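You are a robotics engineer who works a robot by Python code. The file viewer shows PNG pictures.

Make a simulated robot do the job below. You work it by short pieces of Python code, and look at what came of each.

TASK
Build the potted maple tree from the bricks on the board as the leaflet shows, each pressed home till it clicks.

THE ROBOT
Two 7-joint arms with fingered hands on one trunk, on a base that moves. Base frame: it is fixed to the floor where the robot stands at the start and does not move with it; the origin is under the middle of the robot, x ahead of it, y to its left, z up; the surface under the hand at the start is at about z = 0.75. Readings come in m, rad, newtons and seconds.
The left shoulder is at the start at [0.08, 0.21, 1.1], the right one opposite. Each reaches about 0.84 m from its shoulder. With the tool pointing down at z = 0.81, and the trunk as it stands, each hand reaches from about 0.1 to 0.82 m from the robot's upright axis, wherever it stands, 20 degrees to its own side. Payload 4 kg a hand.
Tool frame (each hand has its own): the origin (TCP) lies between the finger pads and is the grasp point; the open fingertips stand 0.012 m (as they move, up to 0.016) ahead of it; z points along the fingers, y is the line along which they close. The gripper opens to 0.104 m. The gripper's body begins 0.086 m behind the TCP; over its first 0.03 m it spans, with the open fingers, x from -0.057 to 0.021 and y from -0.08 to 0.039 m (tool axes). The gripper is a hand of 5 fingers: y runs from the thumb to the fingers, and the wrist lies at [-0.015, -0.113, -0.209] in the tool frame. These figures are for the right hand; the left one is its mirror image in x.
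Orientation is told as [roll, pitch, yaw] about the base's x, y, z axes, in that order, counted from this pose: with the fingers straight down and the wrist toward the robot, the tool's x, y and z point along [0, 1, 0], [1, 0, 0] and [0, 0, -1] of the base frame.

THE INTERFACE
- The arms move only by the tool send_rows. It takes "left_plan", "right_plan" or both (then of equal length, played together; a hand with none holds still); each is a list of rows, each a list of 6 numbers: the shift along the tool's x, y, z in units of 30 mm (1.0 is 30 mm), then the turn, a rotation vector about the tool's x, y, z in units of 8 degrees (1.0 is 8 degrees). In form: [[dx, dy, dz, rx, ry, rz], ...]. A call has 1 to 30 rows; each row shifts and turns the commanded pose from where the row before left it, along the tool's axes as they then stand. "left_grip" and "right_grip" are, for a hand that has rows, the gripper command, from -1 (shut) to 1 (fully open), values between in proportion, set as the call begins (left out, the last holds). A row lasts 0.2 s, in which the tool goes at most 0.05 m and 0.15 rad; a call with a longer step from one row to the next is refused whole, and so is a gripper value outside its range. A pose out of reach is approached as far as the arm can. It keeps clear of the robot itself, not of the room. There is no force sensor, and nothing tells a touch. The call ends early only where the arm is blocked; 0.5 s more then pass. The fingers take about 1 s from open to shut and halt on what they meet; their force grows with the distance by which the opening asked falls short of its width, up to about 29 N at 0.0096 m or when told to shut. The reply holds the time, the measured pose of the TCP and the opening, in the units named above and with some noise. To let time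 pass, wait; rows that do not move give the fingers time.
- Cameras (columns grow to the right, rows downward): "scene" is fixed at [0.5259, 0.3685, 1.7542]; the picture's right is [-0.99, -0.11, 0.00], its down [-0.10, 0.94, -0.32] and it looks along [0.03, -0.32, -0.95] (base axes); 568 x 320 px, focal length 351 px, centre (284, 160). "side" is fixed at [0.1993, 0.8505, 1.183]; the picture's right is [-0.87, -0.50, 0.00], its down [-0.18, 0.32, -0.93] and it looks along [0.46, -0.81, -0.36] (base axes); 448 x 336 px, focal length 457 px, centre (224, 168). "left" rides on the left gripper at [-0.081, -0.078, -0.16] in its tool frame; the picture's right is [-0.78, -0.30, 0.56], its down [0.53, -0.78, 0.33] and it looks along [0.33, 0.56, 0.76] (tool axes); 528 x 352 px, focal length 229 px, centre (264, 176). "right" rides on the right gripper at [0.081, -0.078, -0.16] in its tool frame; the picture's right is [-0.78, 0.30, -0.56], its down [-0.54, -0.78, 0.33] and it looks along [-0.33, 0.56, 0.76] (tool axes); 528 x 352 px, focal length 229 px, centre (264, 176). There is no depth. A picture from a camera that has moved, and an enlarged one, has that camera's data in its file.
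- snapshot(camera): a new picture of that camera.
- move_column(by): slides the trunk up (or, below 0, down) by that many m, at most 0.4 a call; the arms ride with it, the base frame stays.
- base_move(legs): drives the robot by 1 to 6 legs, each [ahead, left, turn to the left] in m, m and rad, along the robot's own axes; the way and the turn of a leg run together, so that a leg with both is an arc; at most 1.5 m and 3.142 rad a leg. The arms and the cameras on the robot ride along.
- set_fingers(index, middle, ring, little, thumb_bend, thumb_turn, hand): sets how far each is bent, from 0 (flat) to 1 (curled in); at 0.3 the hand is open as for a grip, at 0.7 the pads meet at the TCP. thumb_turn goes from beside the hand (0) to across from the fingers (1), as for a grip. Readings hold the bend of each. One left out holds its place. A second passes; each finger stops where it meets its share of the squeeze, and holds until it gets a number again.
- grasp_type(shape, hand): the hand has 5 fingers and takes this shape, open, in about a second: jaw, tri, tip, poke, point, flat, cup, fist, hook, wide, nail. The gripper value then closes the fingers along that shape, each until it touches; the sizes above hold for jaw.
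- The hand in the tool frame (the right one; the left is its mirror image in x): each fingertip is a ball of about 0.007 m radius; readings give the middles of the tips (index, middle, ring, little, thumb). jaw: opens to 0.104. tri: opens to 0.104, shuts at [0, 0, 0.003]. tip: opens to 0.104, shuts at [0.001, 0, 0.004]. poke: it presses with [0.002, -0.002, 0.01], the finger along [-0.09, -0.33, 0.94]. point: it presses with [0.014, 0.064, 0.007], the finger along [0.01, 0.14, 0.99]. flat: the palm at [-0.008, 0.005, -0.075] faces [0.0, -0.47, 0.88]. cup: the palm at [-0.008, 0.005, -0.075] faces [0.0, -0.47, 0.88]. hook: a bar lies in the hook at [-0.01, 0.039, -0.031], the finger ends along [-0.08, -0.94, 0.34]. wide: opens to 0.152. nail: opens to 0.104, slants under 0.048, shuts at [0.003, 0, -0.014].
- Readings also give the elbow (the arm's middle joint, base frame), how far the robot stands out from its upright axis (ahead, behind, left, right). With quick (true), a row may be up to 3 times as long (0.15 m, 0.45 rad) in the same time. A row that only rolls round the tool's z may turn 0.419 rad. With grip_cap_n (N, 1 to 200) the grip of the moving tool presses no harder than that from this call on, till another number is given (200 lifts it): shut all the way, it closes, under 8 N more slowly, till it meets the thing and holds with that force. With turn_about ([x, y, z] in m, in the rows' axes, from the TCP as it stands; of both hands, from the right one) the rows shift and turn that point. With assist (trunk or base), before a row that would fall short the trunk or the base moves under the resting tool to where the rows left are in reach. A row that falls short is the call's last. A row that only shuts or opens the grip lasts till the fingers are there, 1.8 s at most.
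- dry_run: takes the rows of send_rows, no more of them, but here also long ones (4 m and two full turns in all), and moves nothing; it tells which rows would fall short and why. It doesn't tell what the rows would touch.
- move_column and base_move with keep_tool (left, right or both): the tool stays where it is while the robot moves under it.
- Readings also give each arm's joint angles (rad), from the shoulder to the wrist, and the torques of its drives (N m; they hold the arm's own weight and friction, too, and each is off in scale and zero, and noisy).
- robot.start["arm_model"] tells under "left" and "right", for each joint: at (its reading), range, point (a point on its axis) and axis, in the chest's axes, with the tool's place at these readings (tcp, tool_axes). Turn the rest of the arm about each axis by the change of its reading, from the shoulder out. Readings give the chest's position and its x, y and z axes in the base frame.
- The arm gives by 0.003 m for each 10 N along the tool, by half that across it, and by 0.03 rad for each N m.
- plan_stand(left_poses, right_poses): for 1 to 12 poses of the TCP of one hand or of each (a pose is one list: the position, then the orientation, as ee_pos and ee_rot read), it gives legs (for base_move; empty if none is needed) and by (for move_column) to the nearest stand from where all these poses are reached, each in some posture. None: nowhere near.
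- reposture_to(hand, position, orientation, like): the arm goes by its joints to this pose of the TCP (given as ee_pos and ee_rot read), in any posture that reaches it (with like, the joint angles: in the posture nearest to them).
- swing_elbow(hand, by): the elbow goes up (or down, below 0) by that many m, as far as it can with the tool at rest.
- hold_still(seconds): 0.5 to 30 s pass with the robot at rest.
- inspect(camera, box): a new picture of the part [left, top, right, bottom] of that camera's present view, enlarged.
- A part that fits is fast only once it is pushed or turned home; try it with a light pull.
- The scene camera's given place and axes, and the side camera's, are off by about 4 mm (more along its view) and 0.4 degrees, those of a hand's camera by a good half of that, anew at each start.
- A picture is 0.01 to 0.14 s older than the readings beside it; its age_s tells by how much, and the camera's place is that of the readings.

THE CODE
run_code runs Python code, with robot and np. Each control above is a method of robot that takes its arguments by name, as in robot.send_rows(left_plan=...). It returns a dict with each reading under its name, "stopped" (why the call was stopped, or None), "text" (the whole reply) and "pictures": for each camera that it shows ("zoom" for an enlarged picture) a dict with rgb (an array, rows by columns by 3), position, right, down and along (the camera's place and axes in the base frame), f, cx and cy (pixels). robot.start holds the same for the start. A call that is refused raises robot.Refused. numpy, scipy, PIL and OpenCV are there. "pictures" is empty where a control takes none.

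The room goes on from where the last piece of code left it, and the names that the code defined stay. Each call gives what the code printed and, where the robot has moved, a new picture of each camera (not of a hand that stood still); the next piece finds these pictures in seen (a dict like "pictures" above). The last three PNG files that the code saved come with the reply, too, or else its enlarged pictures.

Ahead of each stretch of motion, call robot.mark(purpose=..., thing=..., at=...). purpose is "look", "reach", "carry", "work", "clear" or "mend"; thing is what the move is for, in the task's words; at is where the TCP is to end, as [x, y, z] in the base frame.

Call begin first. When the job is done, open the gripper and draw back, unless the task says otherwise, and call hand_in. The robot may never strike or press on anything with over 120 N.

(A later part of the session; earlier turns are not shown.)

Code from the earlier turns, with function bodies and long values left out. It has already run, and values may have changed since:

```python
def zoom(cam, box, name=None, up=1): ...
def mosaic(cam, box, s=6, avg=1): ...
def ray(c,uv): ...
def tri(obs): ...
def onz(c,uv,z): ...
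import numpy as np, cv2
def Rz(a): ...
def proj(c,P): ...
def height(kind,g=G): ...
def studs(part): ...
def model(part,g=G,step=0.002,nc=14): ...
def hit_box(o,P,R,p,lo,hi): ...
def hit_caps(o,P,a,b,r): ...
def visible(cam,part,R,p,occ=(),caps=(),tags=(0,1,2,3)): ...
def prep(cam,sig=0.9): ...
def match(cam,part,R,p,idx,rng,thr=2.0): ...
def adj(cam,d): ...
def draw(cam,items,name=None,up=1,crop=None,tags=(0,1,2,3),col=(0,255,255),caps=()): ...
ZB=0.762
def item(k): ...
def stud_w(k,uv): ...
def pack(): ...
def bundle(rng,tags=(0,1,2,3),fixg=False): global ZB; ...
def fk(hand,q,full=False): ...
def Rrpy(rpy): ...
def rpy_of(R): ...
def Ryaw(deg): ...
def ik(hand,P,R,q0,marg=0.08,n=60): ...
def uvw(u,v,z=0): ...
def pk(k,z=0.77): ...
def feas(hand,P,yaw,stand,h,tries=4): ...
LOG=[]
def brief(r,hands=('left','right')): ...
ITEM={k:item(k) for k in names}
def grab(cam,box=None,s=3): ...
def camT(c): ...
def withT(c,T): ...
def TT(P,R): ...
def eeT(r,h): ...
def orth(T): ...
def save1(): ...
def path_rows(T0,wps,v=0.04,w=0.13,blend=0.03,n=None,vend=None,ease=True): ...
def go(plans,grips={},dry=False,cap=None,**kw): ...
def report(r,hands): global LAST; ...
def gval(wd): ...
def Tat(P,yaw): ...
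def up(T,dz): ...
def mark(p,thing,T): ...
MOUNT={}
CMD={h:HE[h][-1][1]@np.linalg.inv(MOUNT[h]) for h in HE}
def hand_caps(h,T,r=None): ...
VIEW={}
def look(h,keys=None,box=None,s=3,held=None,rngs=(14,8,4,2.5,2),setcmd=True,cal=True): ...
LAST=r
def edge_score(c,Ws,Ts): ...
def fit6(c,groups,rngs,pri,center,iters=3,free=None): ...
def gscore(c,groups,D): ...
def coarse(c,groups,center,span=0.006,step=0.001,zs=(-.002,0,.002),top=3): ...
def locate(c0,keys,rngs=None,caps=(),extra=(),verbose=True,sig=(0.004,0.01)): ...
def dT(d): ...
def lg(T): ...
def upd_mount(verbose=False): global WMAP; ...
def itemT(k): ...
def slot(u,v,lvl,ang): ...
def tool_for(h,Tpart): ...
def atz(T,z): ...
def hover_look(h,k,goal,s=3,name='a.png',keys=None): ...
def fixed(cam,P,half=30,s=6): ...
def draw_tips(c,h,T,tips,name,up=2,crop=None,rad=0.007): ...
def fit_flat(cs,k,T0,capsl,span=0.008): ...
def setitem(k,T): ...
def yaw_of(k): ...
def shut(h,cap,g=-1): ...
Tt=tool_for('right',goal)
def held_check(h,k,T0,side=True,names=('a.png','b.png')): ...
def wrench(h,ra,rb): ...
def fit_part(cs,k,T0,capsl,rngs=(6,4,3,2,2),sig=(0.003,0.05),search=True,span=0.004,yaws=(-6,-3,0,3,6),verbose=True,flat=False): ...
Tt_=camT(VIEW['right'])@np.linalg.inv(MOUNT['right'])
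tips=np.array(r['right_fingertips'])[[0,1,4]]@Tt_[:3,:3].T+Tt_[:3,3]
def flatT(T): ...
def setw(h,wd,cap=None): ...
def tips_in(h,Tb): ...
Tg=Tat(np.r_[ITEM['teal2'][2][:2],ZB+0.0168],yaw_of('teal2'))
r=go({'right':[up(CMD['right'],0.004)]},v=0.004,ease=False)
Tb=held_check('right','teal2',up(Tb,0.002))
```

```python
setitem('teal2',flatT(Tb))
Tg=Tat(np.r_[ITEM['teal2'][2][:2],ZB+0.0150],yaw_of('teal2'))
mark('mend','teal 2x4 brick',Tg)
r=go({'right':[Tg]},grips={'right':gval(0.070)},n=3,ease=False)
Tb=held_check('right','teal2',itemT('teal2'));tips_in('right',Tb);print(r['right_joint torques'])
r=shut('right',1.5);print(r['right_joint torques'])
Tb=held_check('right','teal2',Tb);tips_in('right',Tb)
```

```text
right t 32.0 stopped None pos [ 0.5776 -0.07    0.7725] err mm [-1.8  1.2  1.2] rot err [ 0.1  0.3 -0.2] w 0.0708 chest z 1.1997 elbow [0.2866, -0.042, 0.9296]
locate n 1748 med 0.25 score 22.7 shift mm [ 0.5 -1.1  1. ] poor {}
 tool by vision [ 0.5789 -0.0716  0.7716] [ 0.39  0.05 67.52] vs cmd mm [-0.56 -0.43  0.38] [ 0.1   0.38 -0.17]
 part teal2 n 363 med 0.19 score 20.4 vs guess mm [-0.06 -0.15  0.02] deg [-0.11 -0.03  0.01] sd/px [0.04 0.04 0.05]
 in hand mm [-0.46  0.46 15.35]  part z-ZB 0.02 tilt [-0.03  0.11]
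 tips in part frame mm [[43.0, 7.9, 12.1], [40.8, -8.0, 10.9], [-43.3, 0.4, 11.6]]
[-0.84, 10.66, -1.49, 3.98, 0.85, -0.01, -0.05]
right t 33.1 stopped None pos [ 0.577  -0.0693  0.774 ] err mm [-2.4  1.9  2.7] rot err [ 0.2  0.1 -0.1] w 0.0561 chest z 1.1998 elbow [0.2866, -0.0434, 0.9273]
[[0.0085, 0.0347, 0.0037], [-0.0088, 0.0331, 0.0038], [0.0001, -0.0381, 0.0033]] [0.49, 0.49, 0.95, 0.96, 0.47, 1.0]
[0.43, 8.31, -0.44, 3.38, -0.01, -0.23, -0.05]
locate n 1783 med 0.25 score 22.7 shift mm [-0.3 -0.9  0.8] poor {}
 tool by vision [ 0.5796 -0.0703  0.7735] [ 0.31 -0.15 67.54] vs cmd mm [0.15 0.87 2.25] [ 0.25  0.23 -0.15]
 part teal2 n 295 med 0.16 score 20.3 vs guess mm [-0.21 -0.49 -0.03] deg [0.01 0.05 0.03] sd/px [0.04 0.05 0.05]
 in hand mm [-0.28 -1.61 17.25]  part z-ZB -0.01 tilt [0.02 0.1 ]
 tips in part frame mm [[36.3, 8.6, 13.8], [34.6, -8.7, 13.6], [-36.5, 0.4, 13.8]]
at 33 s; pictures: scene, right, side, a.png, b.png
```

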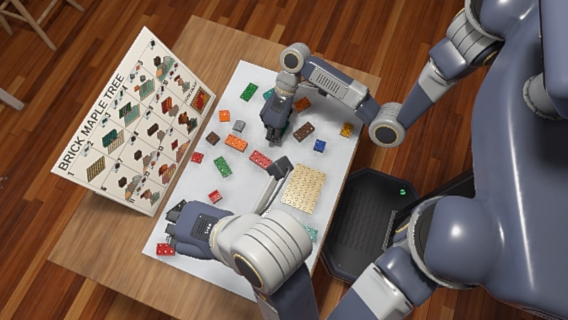

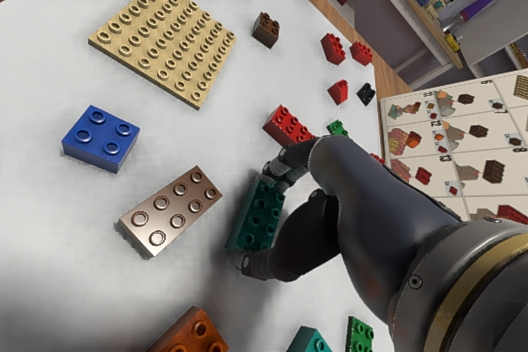

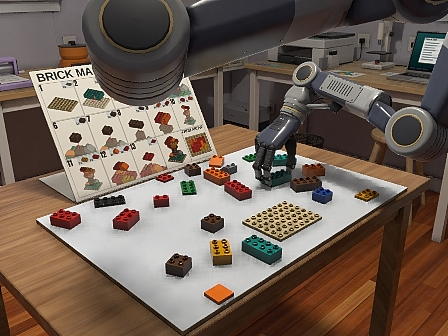

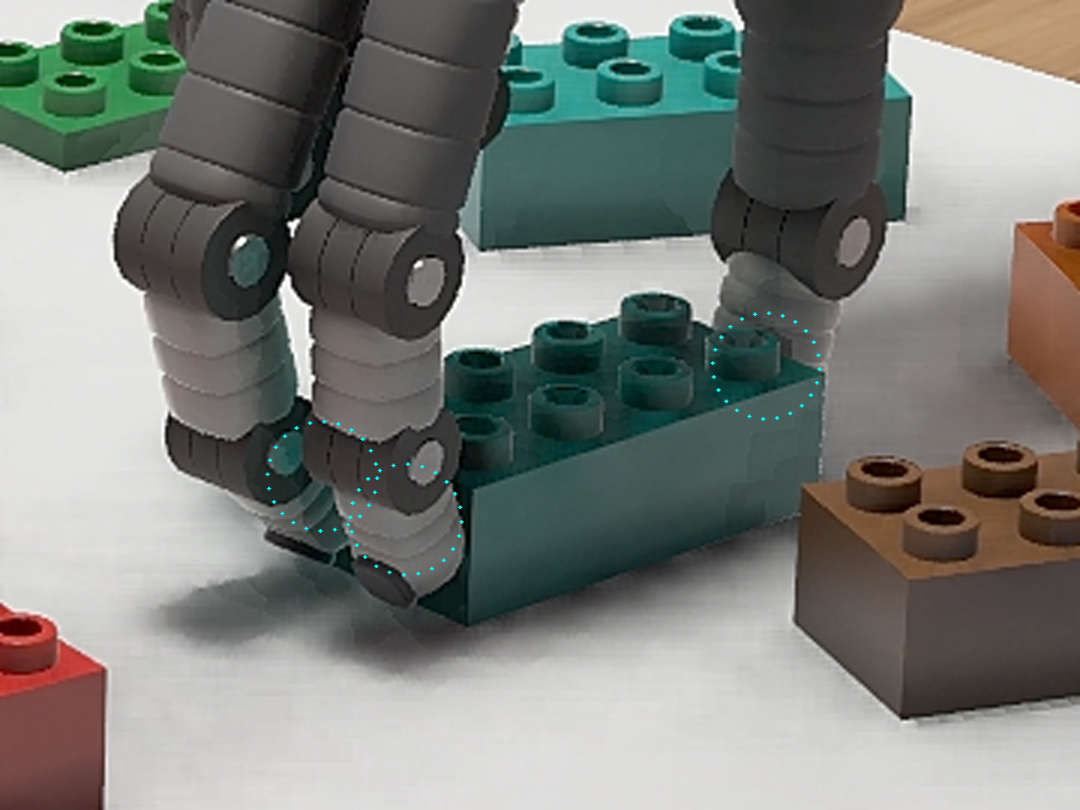

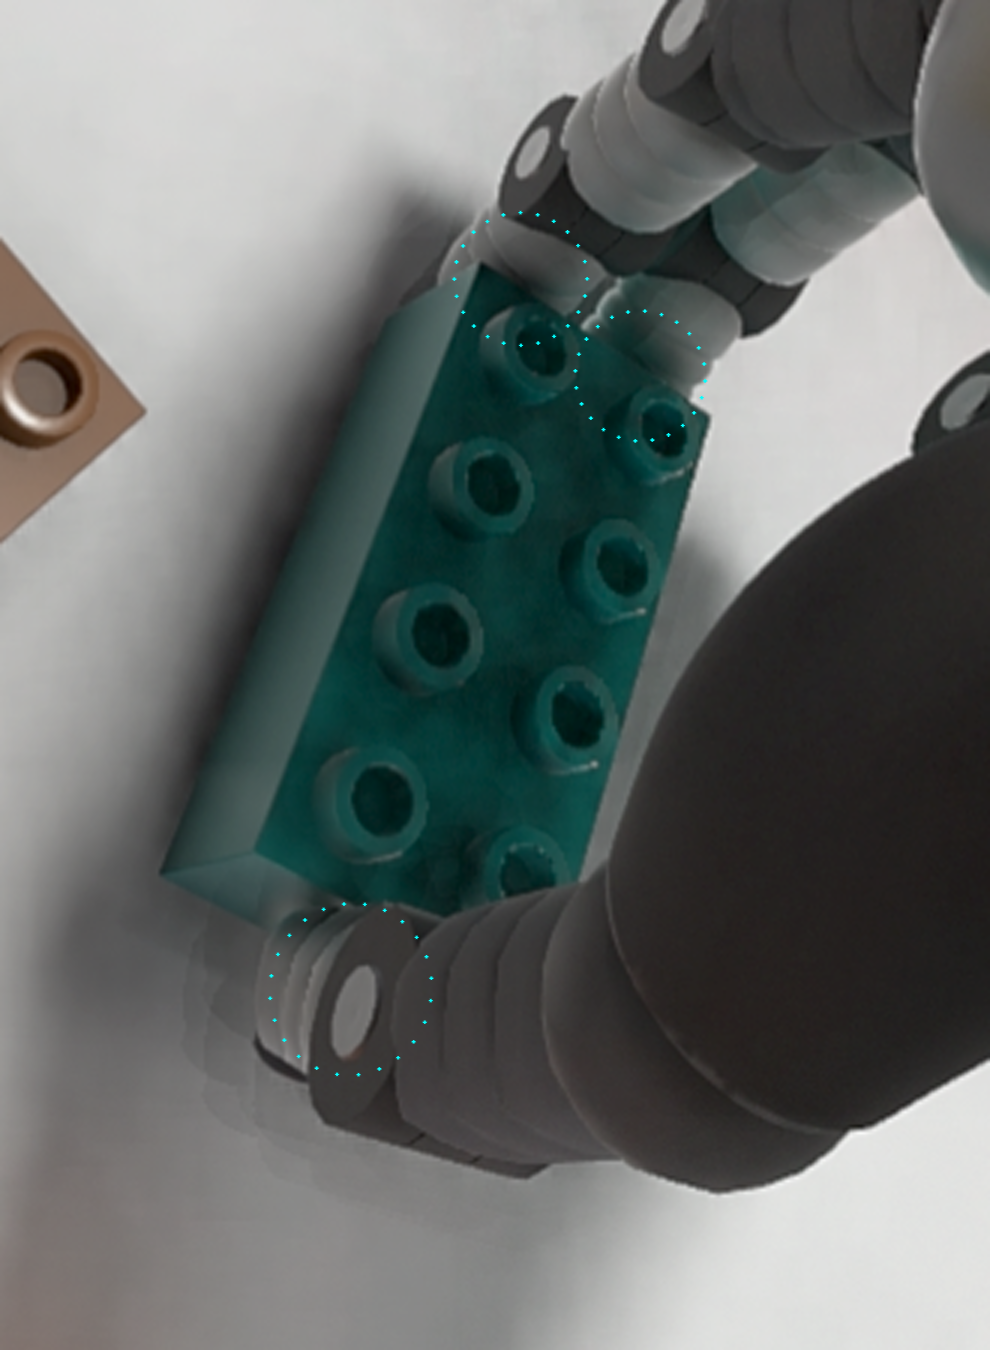

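```python
def setf(h,**k):
    r=robot.set_fingers(hand=h,**k);LOG.append(r);report(r,[h]);print(np.array(r[h+'_fingertips'])[[0,1,4]].tolist(),r[h+'_bend'],r[h+'_joint torques']);return r
r=setf('right',index=0.476,middle=0.476,thumb_bend=0.454)
Tb=held_check('right','teal2',Tb);tips_in('right',Tb)
```

```text
right t 34.0 stopped None pos [ 0.5772 -0.0704  0.7725] err mm [-2.2  0.8  1.2] rot err [ 0.2  0.4 -0.2] w 0.0637 chest z 1.1997 elbow [0.2845, -0.044, 0.9245]
[[0.0075, 0.0367, 0.0049], [-0.0099, 0.0371, 0.0034], [-0.0008, -0.0411, 0.0029]] [0.47, 0.47, 0.95, 0.96, 0.45, 0.99] [-0.5, 10.78, -1.22, 4.21, 0.72, -0.05, 0.0]
locate n 1752 med 0.25 score 22.8 shift mm [ 0.  -1.1  0.8] poor {}
 tool by vision [ 0.5787 -0.0717  0.7714] [ 0.43  0.05 67.52] vs cmd mm [-0.78 -0.49  0.13] [ 0.12  0.42 -0.16]
 part teal2 n 318 med 0.19 score 20.0 vs guess mm [-0.5  -1.29  0.02] deg [-0.15 -0.03 -0.21] sd/px [0.04 0.04 0.05]
 in hand mm [-0.66 -1.32 15.12]  part z-ZB 0.0 tilt [-0.01  0.25]
 tips in part frame mm [[38.0, 8.1, 10.4], [38.4, -9.3, 11.8], [-39.8, -0.3, 12.1]]
at 34 s; pictures: scene, right, side, a.png, b.png
```

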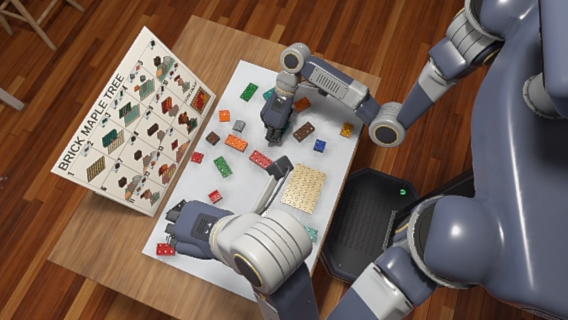

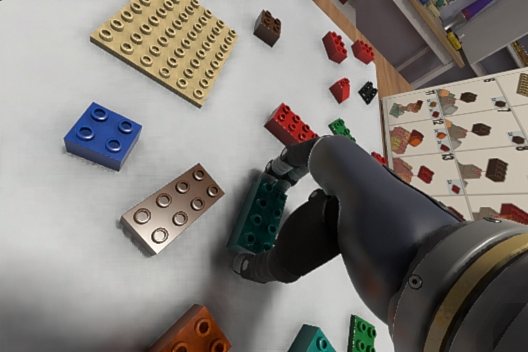

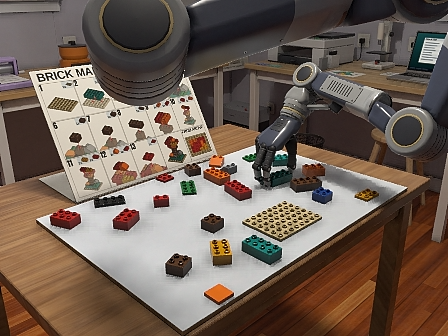

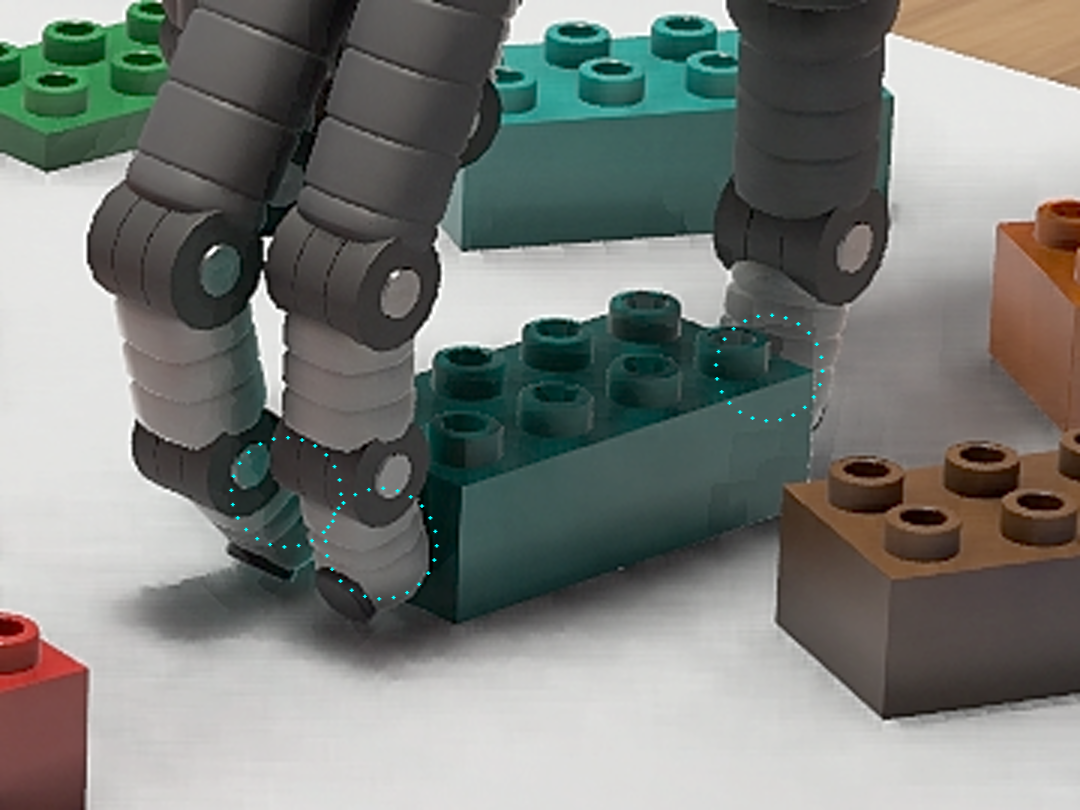

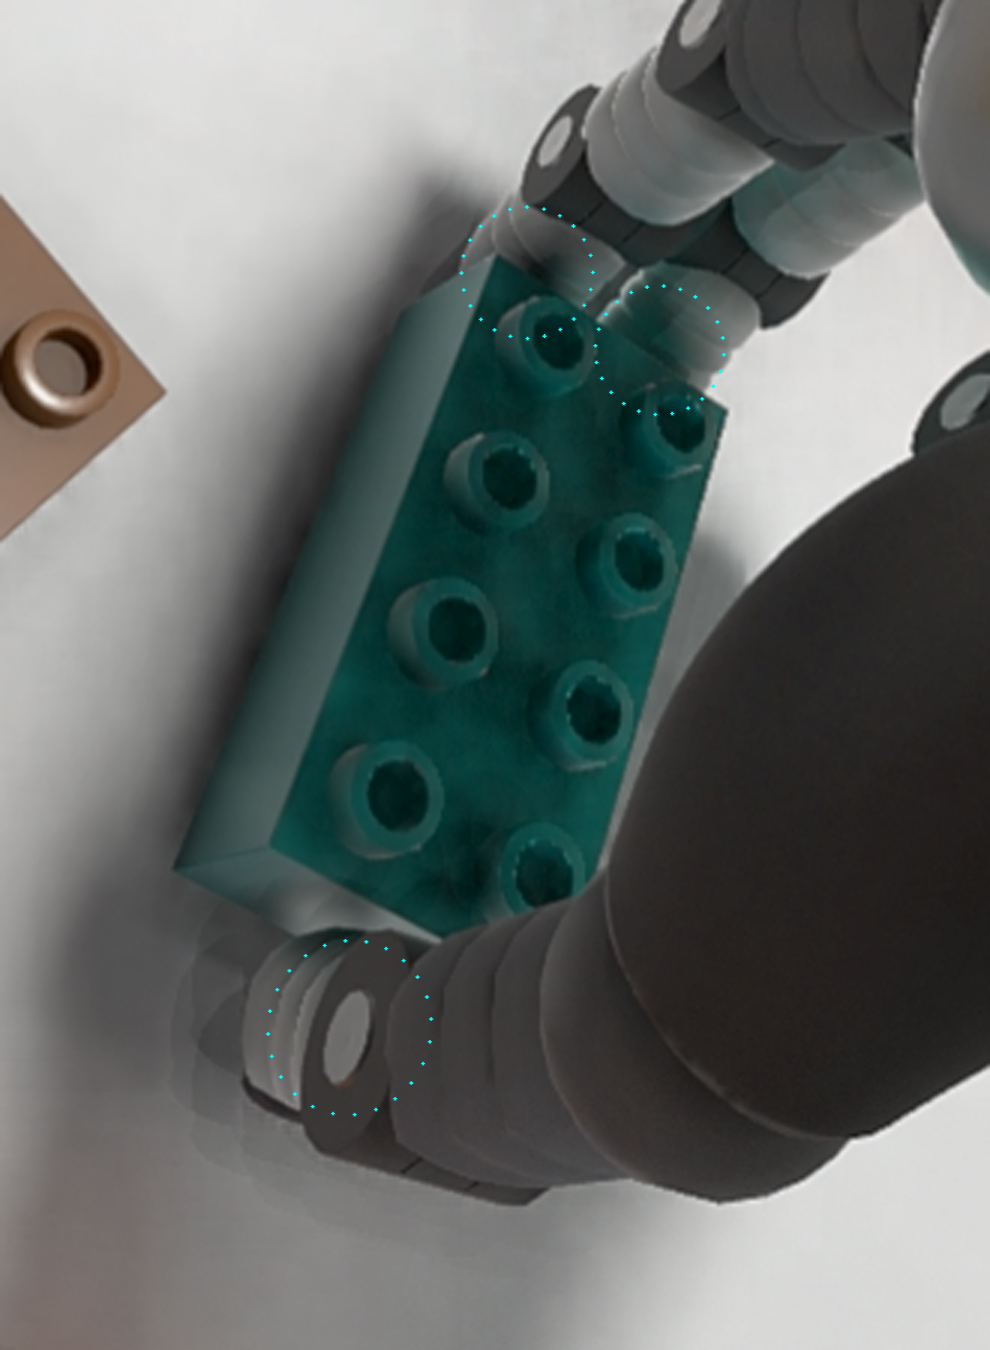

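```python
mark('carry','teal 2x4 brick',Tt)
r=go({'right':[up(CMD['right'],0.005)]},v=0.005,ease=False)
print(np.array(r['right_fingertips'])[[0,1,4]].tolist(),r['right_bend'],r['right_joint torques'])
Tb=held_check('right','teal2',up(Tb,0.0025));tips_in('right',Tb)
```

```text
right t 34.7 stopped None pos [ 0.5765 -0.0705  0.7779] err mm [-2.9  0.7  1.6] rot err [ 0.2  0.4 -0.1] w 0.0637 chest z 1.1997 elbow [0.2879, -0.0407, 0.9305]
[[0.0064, 0.0371, 0.0041], [-0.0106, 0.0373, 0.0043], [-0.0008, -0.0411, 0.0029]] [0.47, 0.46, 0.95, 0.96, 0.45, 0.99] [-0.3, 11.82, -1.42, 4.54, 0.74, -0.11, 0.01]
locate n 1827 med 0.25 score 22.8 shift mm [ 0.4 -0.2 -0.3] poor {}
 tool by vision [ 0.5787 -0.0717  0.7768] [ 0.43  0.05 67.55] vs cmd mm [-0.73 -0.46  0.52] [ 0.12  0.41 -0.13]
 part teal2 n 347 med 0.2 score 20.0 vs guess mm [ 0.07  0.34 -2.49] deg [ 0.02  0.04 -0.11] sd/px [0.04 0.04 0.05]
 in hand mm [-0.61 -1.02 20.5 ]  part z-ZB 0.02 tilt [0.03 0.23]
 tips in part frame mm [[38.0, 7.0, 16.6], [38.3, -10.0, 16.2], [-40.1, -0.4, 17.5]]
at 35 s; pictures: scene, right, side, a.png, b.png
```

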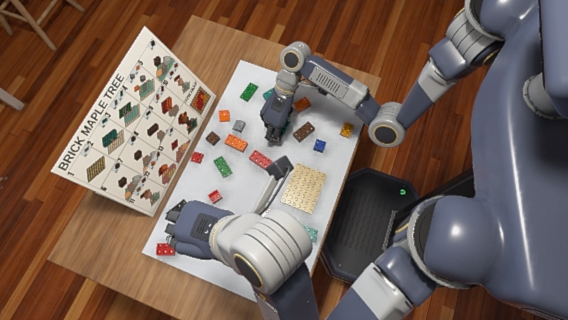

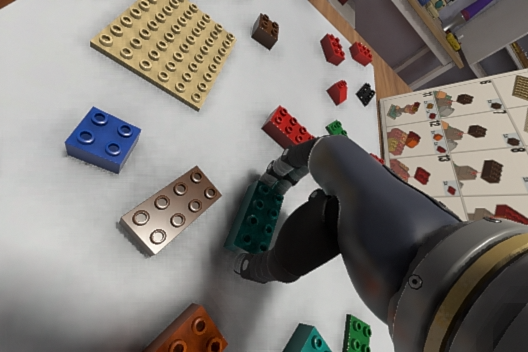

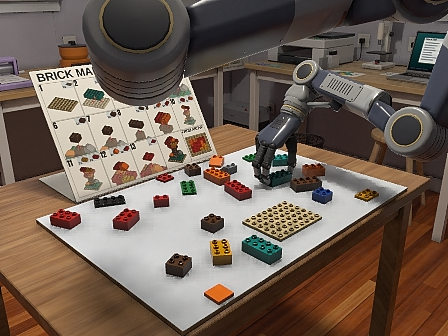

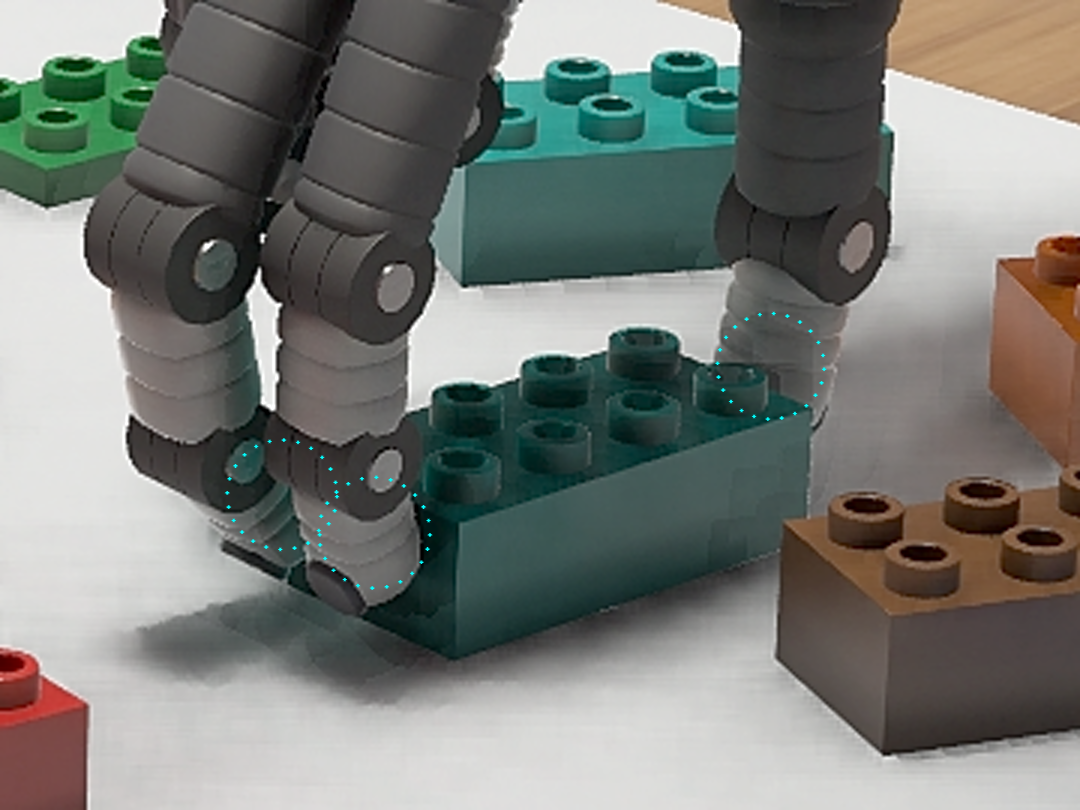

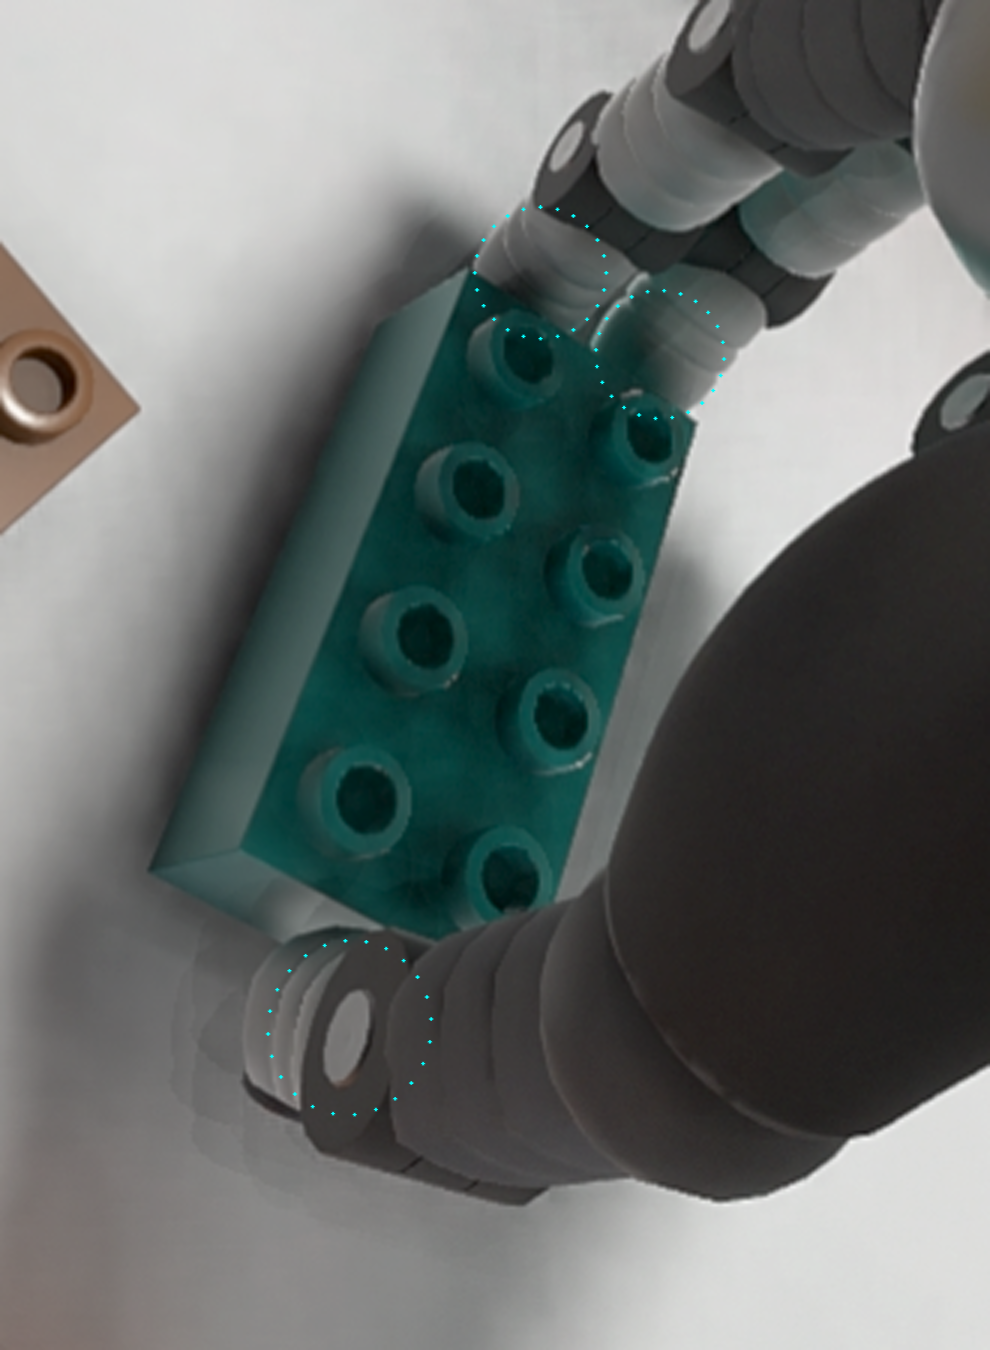

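```python
mark('mend','teal 2x4 brick',Tg)
r=go({'right':[up(CMD['right'],-0.005)]},v=0.005,ease=False);r0=r
r=setf('right',index=0.490,middle=0.490,thumb_bend=0.468)
Tb=held_check('right','teal2',Tb);tips_in('right',Tb);print(wrench('right',r0,r))
```

```text
right t 35.4 stopped None pos [ 0.5772 -0.0709  0.7717] err mm [-2.2  0.3  0.4] rot err [ 0.1  0.3 -0.2] w 0.0637 chest z 1.1997 elbow [0.2844, -0.0457, 0.9273]
right t 36.5 stopped None pos [ 0.5768 -0.0698  0.7718] err mm [-2.6  1.4  0.5] rot err [ 0.2  0.2 -0.1] w 0.0611 chest z 1.1997 elbow [0.2856, -0.0433, 0.9242]
[[0.0062, 0.0358, 0.0038], [-0.0104, 0.0365, 0.0055], [-0.0001, -0.0402, 0.0028]] [0.48, 0.48, 0.95, 0.96, 0.45, 0.99] [0.01, 10.12, -0.52, 4.17, 0.47, -0.05, -0.08]
locate n 1749 med 0.24 score 22.7 shift mm [-0.3 -1.9 -1.9] poor {}
 tool by vision [ 0.5788 -0.0714  0.7721] [ 0.38 -0.03 67.56] vs cmd mm [-0.61 -0.26  0.88] [ 0.18  0.34 -0.12]
 part teal2 n 317 med 0.19 score 20.1 vs guess mm [-0.01 -0.14  0.  ] deg [-0.02 -0.07 -0.05] sd/px [0.04 0.05 0.05]
 in hand mm [-0.57 -1.42 15.86]  part z-ZB 0.02 tilt [-0.04  0.25]
 tips in part frame mm [[37.1, 6.8, 12.3], [37.9, -9.8, 10.4], [-38.8, 0.2, 12.9]]
(array([ 0.2037,  1.3427, -0.2178]), array([ 0.36,  0.39, -0.1 , -0.28, -0.02, -0.03, -0.02]))
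at 36 s; pictures: scene, right, side, a.png, b.png
```

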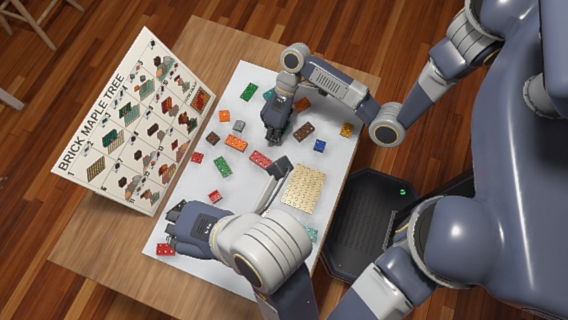

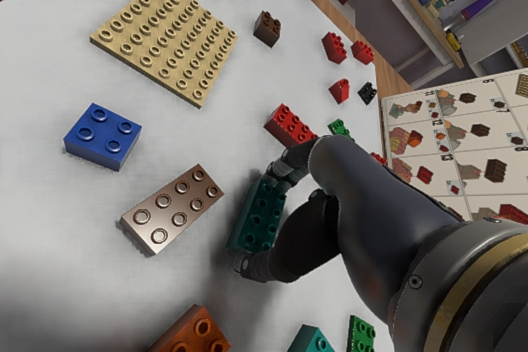

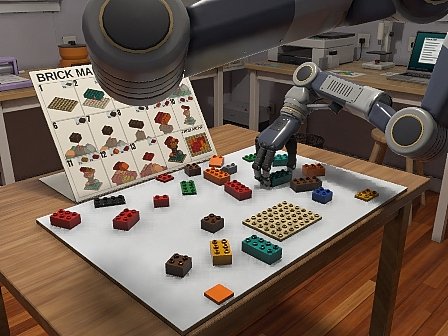

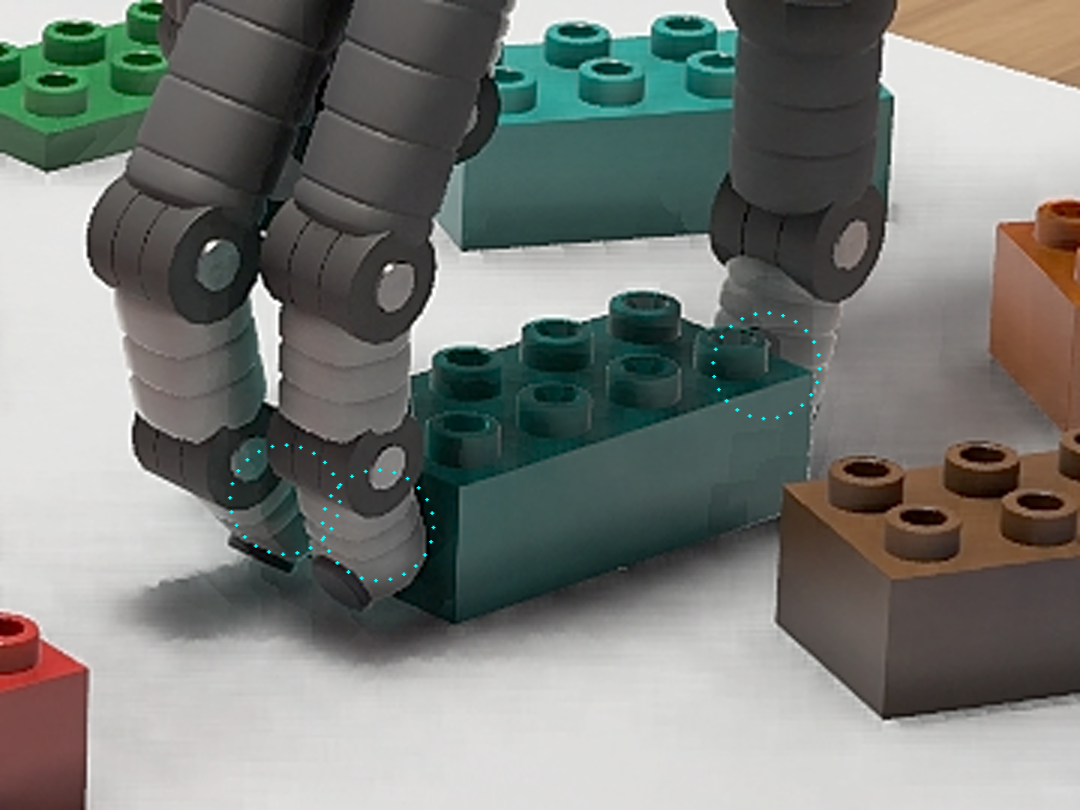

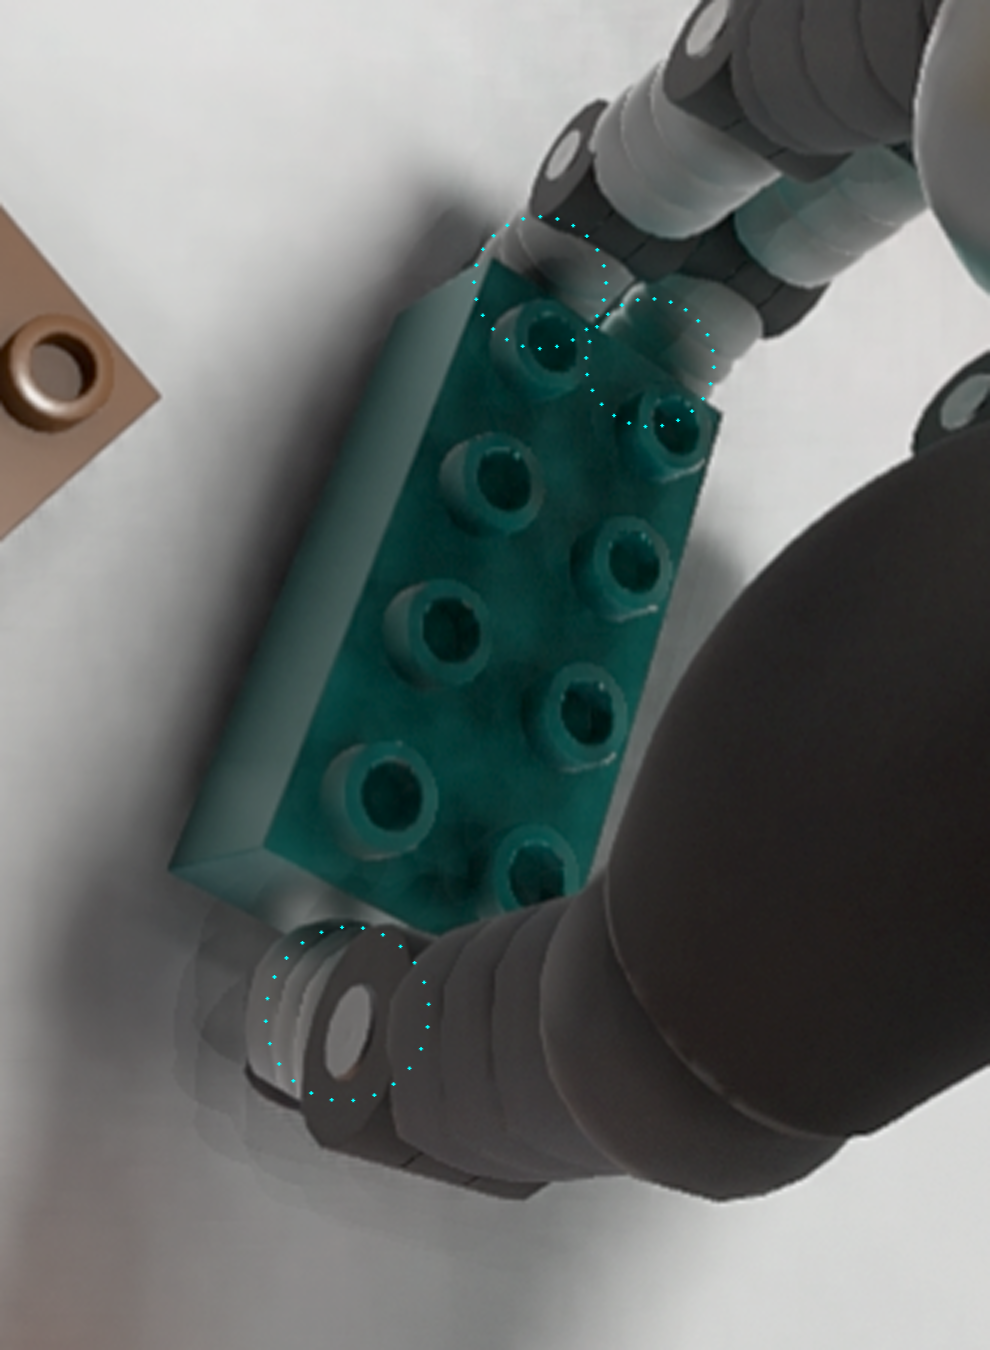

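```python
setitem('teal2',flatT(Tb))
Pb=ITEM['teal2'][2]+0.009*ITEM['teal2'][1][:,0]
Tg=Tat(np.r_[Pb[:2],ZB+0.0150],yaw_of('teal2')-90)
mark('mend','teal 2x4 brick',Tg)
Tm=Tat(np.r_[Pb[:2],ZB+0.05],yaw_of('teal2')-10)
r=go({'right':[up(CMD['right'],0.002),up(CMD['right'],0.025),Tm,up(Tg,0.035)]},grips={'right':gval(0.075)},v=0.02,blend=0.005)
r=robot.grasp_type(shape='jaw',hand='right');LOG.append(r);report(r,['right'])
r=setw('right',0.041,cap=200)
cf=look('right');upd_mount(True)
r=go({'right':[up(Tg,0.02),Tg]},v=0.015,blend=0.005);r0=r
Tb=held_check('right','teal2',itemT('teal2'));tips_in('right',Tb);print(r['right_fingertips'])
```

```text
right t 39.9 stopped None pos [ 0.5823 -0.064   0.8067] err mm [0.1 0.6 0.4] rot err [ 0.1 -0.1 -0.1] w 0.075 chest z 1.1996 elbow [0.1875, -0.019, 0.9183]
right t 40.8 stopped None pos [ 0.5824 -0.0637  0.8066] err mm [0.2 0.9 0.3] rot err [ 0.  -0.1  0. ] w 0.0986 chest z 1.1996 elbow [0.1875, -0.019, 0.9183]
right t 42.5 stopped None pos [ 0.5824 -0.0637  0.8067] err mm [0.2 0.9 0.4] rot err [ 0.  -0.1  0. ] w 0.0397 chest z 1.1996 elbow [0.1875, -0.019, 0.9183]
[[0.0059, 0.027, 0.0036], [-0.0108, 0.0285, 0.0041], [-0.0004, -0.0266, 0.003]] [0.54, 0.54, 0.54, 0.54, 0.54, 1.0] [-0.42, 6.24, -1.3, 4.46, -0.16, 0.76, -0.02]
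locate n 2040 med 0.27 score 22.7 shift mm [3.9 2.9 0.5] poor {'base': 0.91, 'teal2': 1.02}
 tool by vision [ 0.5832 -0.064   0.8064] [  0.08   0.08 -22.61] vs cmd mm [0.97 0.63 0.14] [0.1  0.04 0.03]
map->base [-0.0027  0.001   0.0007 -0.0002] {'left': array([-0.0818, -0.0775, -0.1587]), 'right': array([ 0.0841, -0.0837, -0.1625])} rms 0.6054004325105223
right t 43.8 stopped None pos [ 0.5793 -0.0634  0.7722] err mm [-2.9  1.2  0.9] rot err [ 0.  -0.1  0. ] w 0.0412 chest z 1.1993 elbow [0.1754, -0.0478, 0.9074]
locate n 1522 med 0.24 score 22.8 shift mm [ 4.   2.2 -0.9] poor {'base': 0.92}
 tool by vision [ 0.5819 -0.0649  0.7707] [  0.06   0.08 -22.58] vs cmd mm [-0.26 -0.32 -0.52] [0.08 0.05 0.06]
 part teal2 n 271 med 0.16 score 22.6 vs guess mm [-0.33  0.38  0.03] deg [-0.11 -0.02  0.44] sd/px [0.06 0.07 0.09]
 in hand mm [-8.39 -0.33 14.44]  part z-ZB 0.03 tilt [-0.02  0.11]
 tips in part frame mm [[14.1, -28.9, 10.7], [-1.4, -28.1, 10.0], [7.5, 27.7, 11.5]]
[[0.0059, 0.0285, 0.0037], [-0.0096, 0.0278, 0.0044], [-0.0267, 0.028, -0.0002], [-0.0417, 0.0297, -0.012], [-0.001, -0.0281, 0.003]]
at 44 s; pictures: scene, right, side, a.png, b.png
```

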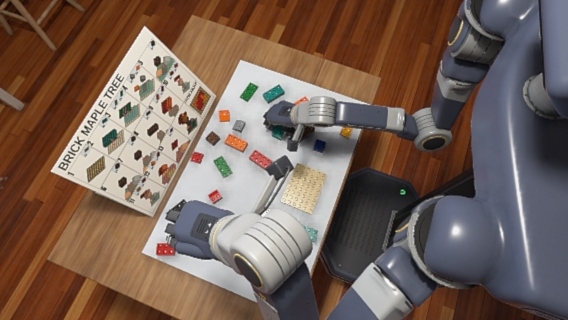

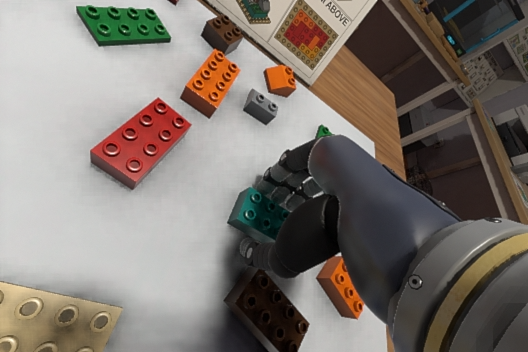

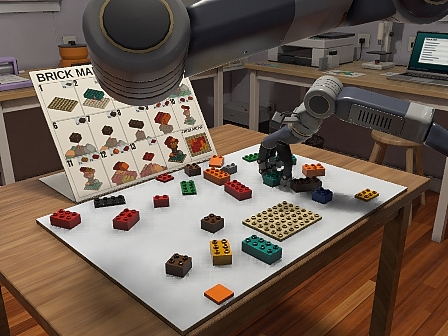

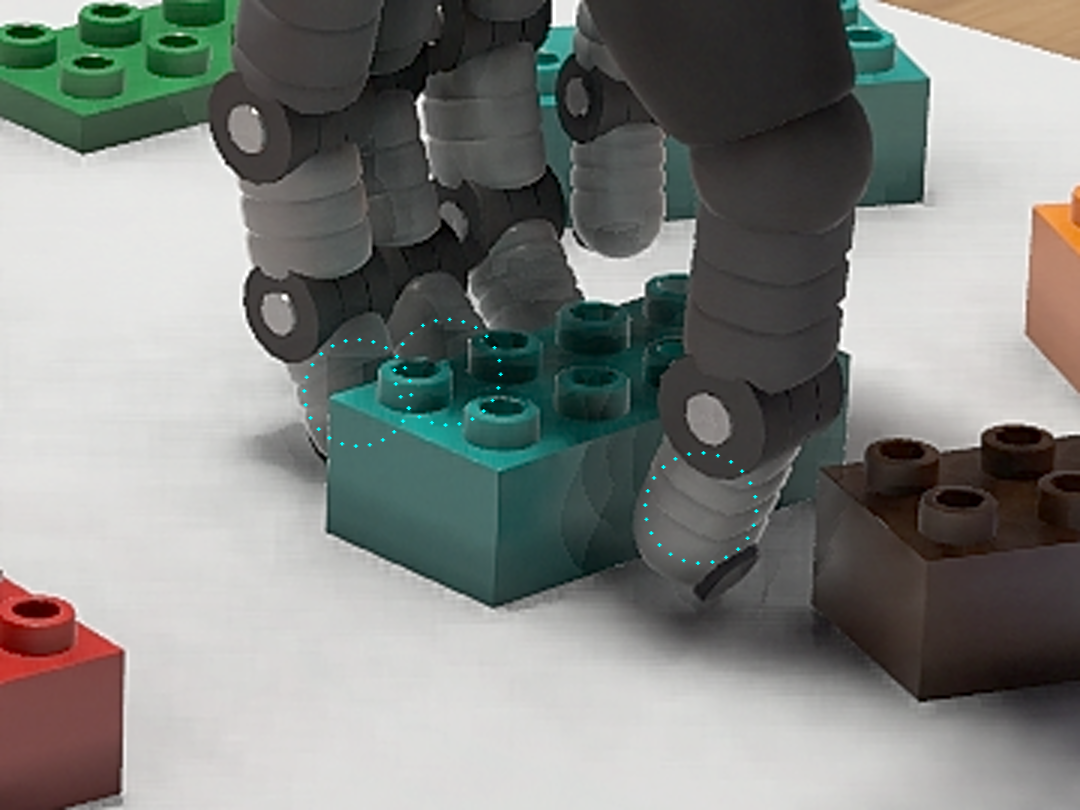

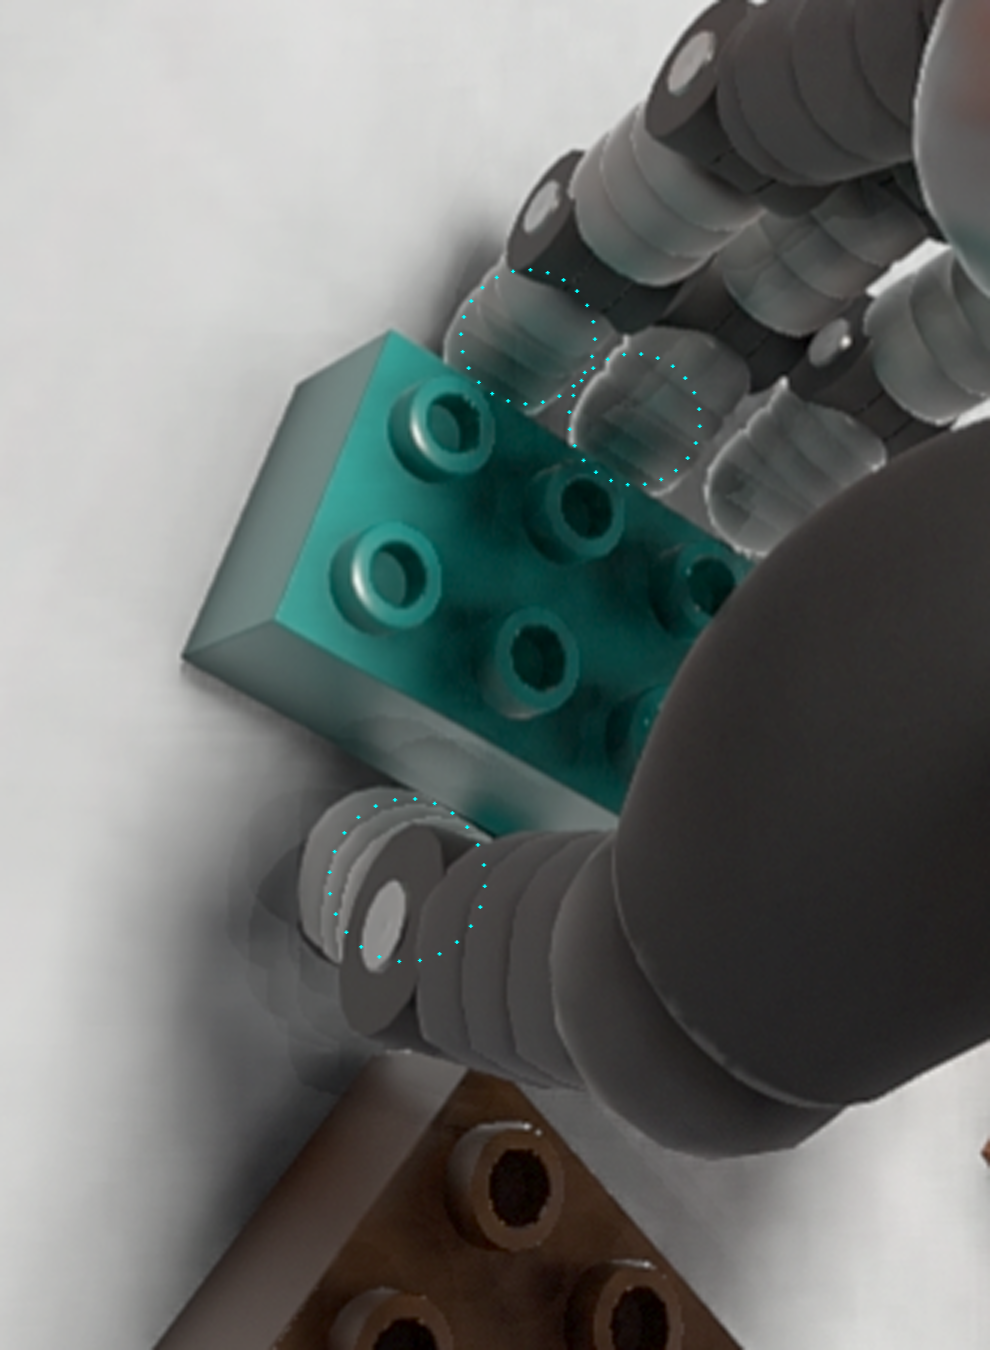

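```python
setitem('teal2',flatT(Tb))
r=shut('right',10);print(wrench('right',r0,r))
Tb=held_check('right','teal2',Tb);tips_in('right',Tb)
```

```text
right t 44.9 stopped None pos [ 0.5803 -0.0641  0.7753] err mm [-1.9  0.5  4. ] rot err [ 0.  -0.2 -0. ] w 0.0173 chest z 1.1994 elbow [0.1754, -0.0478, 0.9074]
[[0.0059, 0.0156, 0.005], [-0.0114, 0.0153, 0.0057], [0.0, -0.0221, 0.004]] [0.62, 0.63, 0.63, 0.64, 0.61, 1.0]
(array([-0.0711,  4.9054, -5.9767]), array([ 0.2 ,  0.46,  0.23, -0.  , -0.11, -0.06,  0.12]))
locate n 1573 med 0.24 score 22.9 shift mm [ 3.5  2.7 -0.8] poor {'base': 1.09}
 tool by vision [ 0.5828 -0.0657  0.7745] [  0.12  -0.34 -22.58] vs cmd mm [ 0.59 -1.1   3.21] [-0.01 -0.36  0.06]
 part teal2 n 240 med 0.16 score 22.6 vs guess mm [-1.82  0.68 -0.04] deg [ 0.06  0.03 -1.97] sd/px [0.07 0.08 0.09]
 in hand mm [-8.1  -3.48 18.18]  part z-ZB -0.01 tilt [0.01 0.05]
 tips in part frame mm [[14.5, -18.6, 13.3], [-2.8, -18.8, 12.6], [7.5, 18.9, 14.1]]
at 45 s; pictures: scene, right, side, a.png, b.png
```

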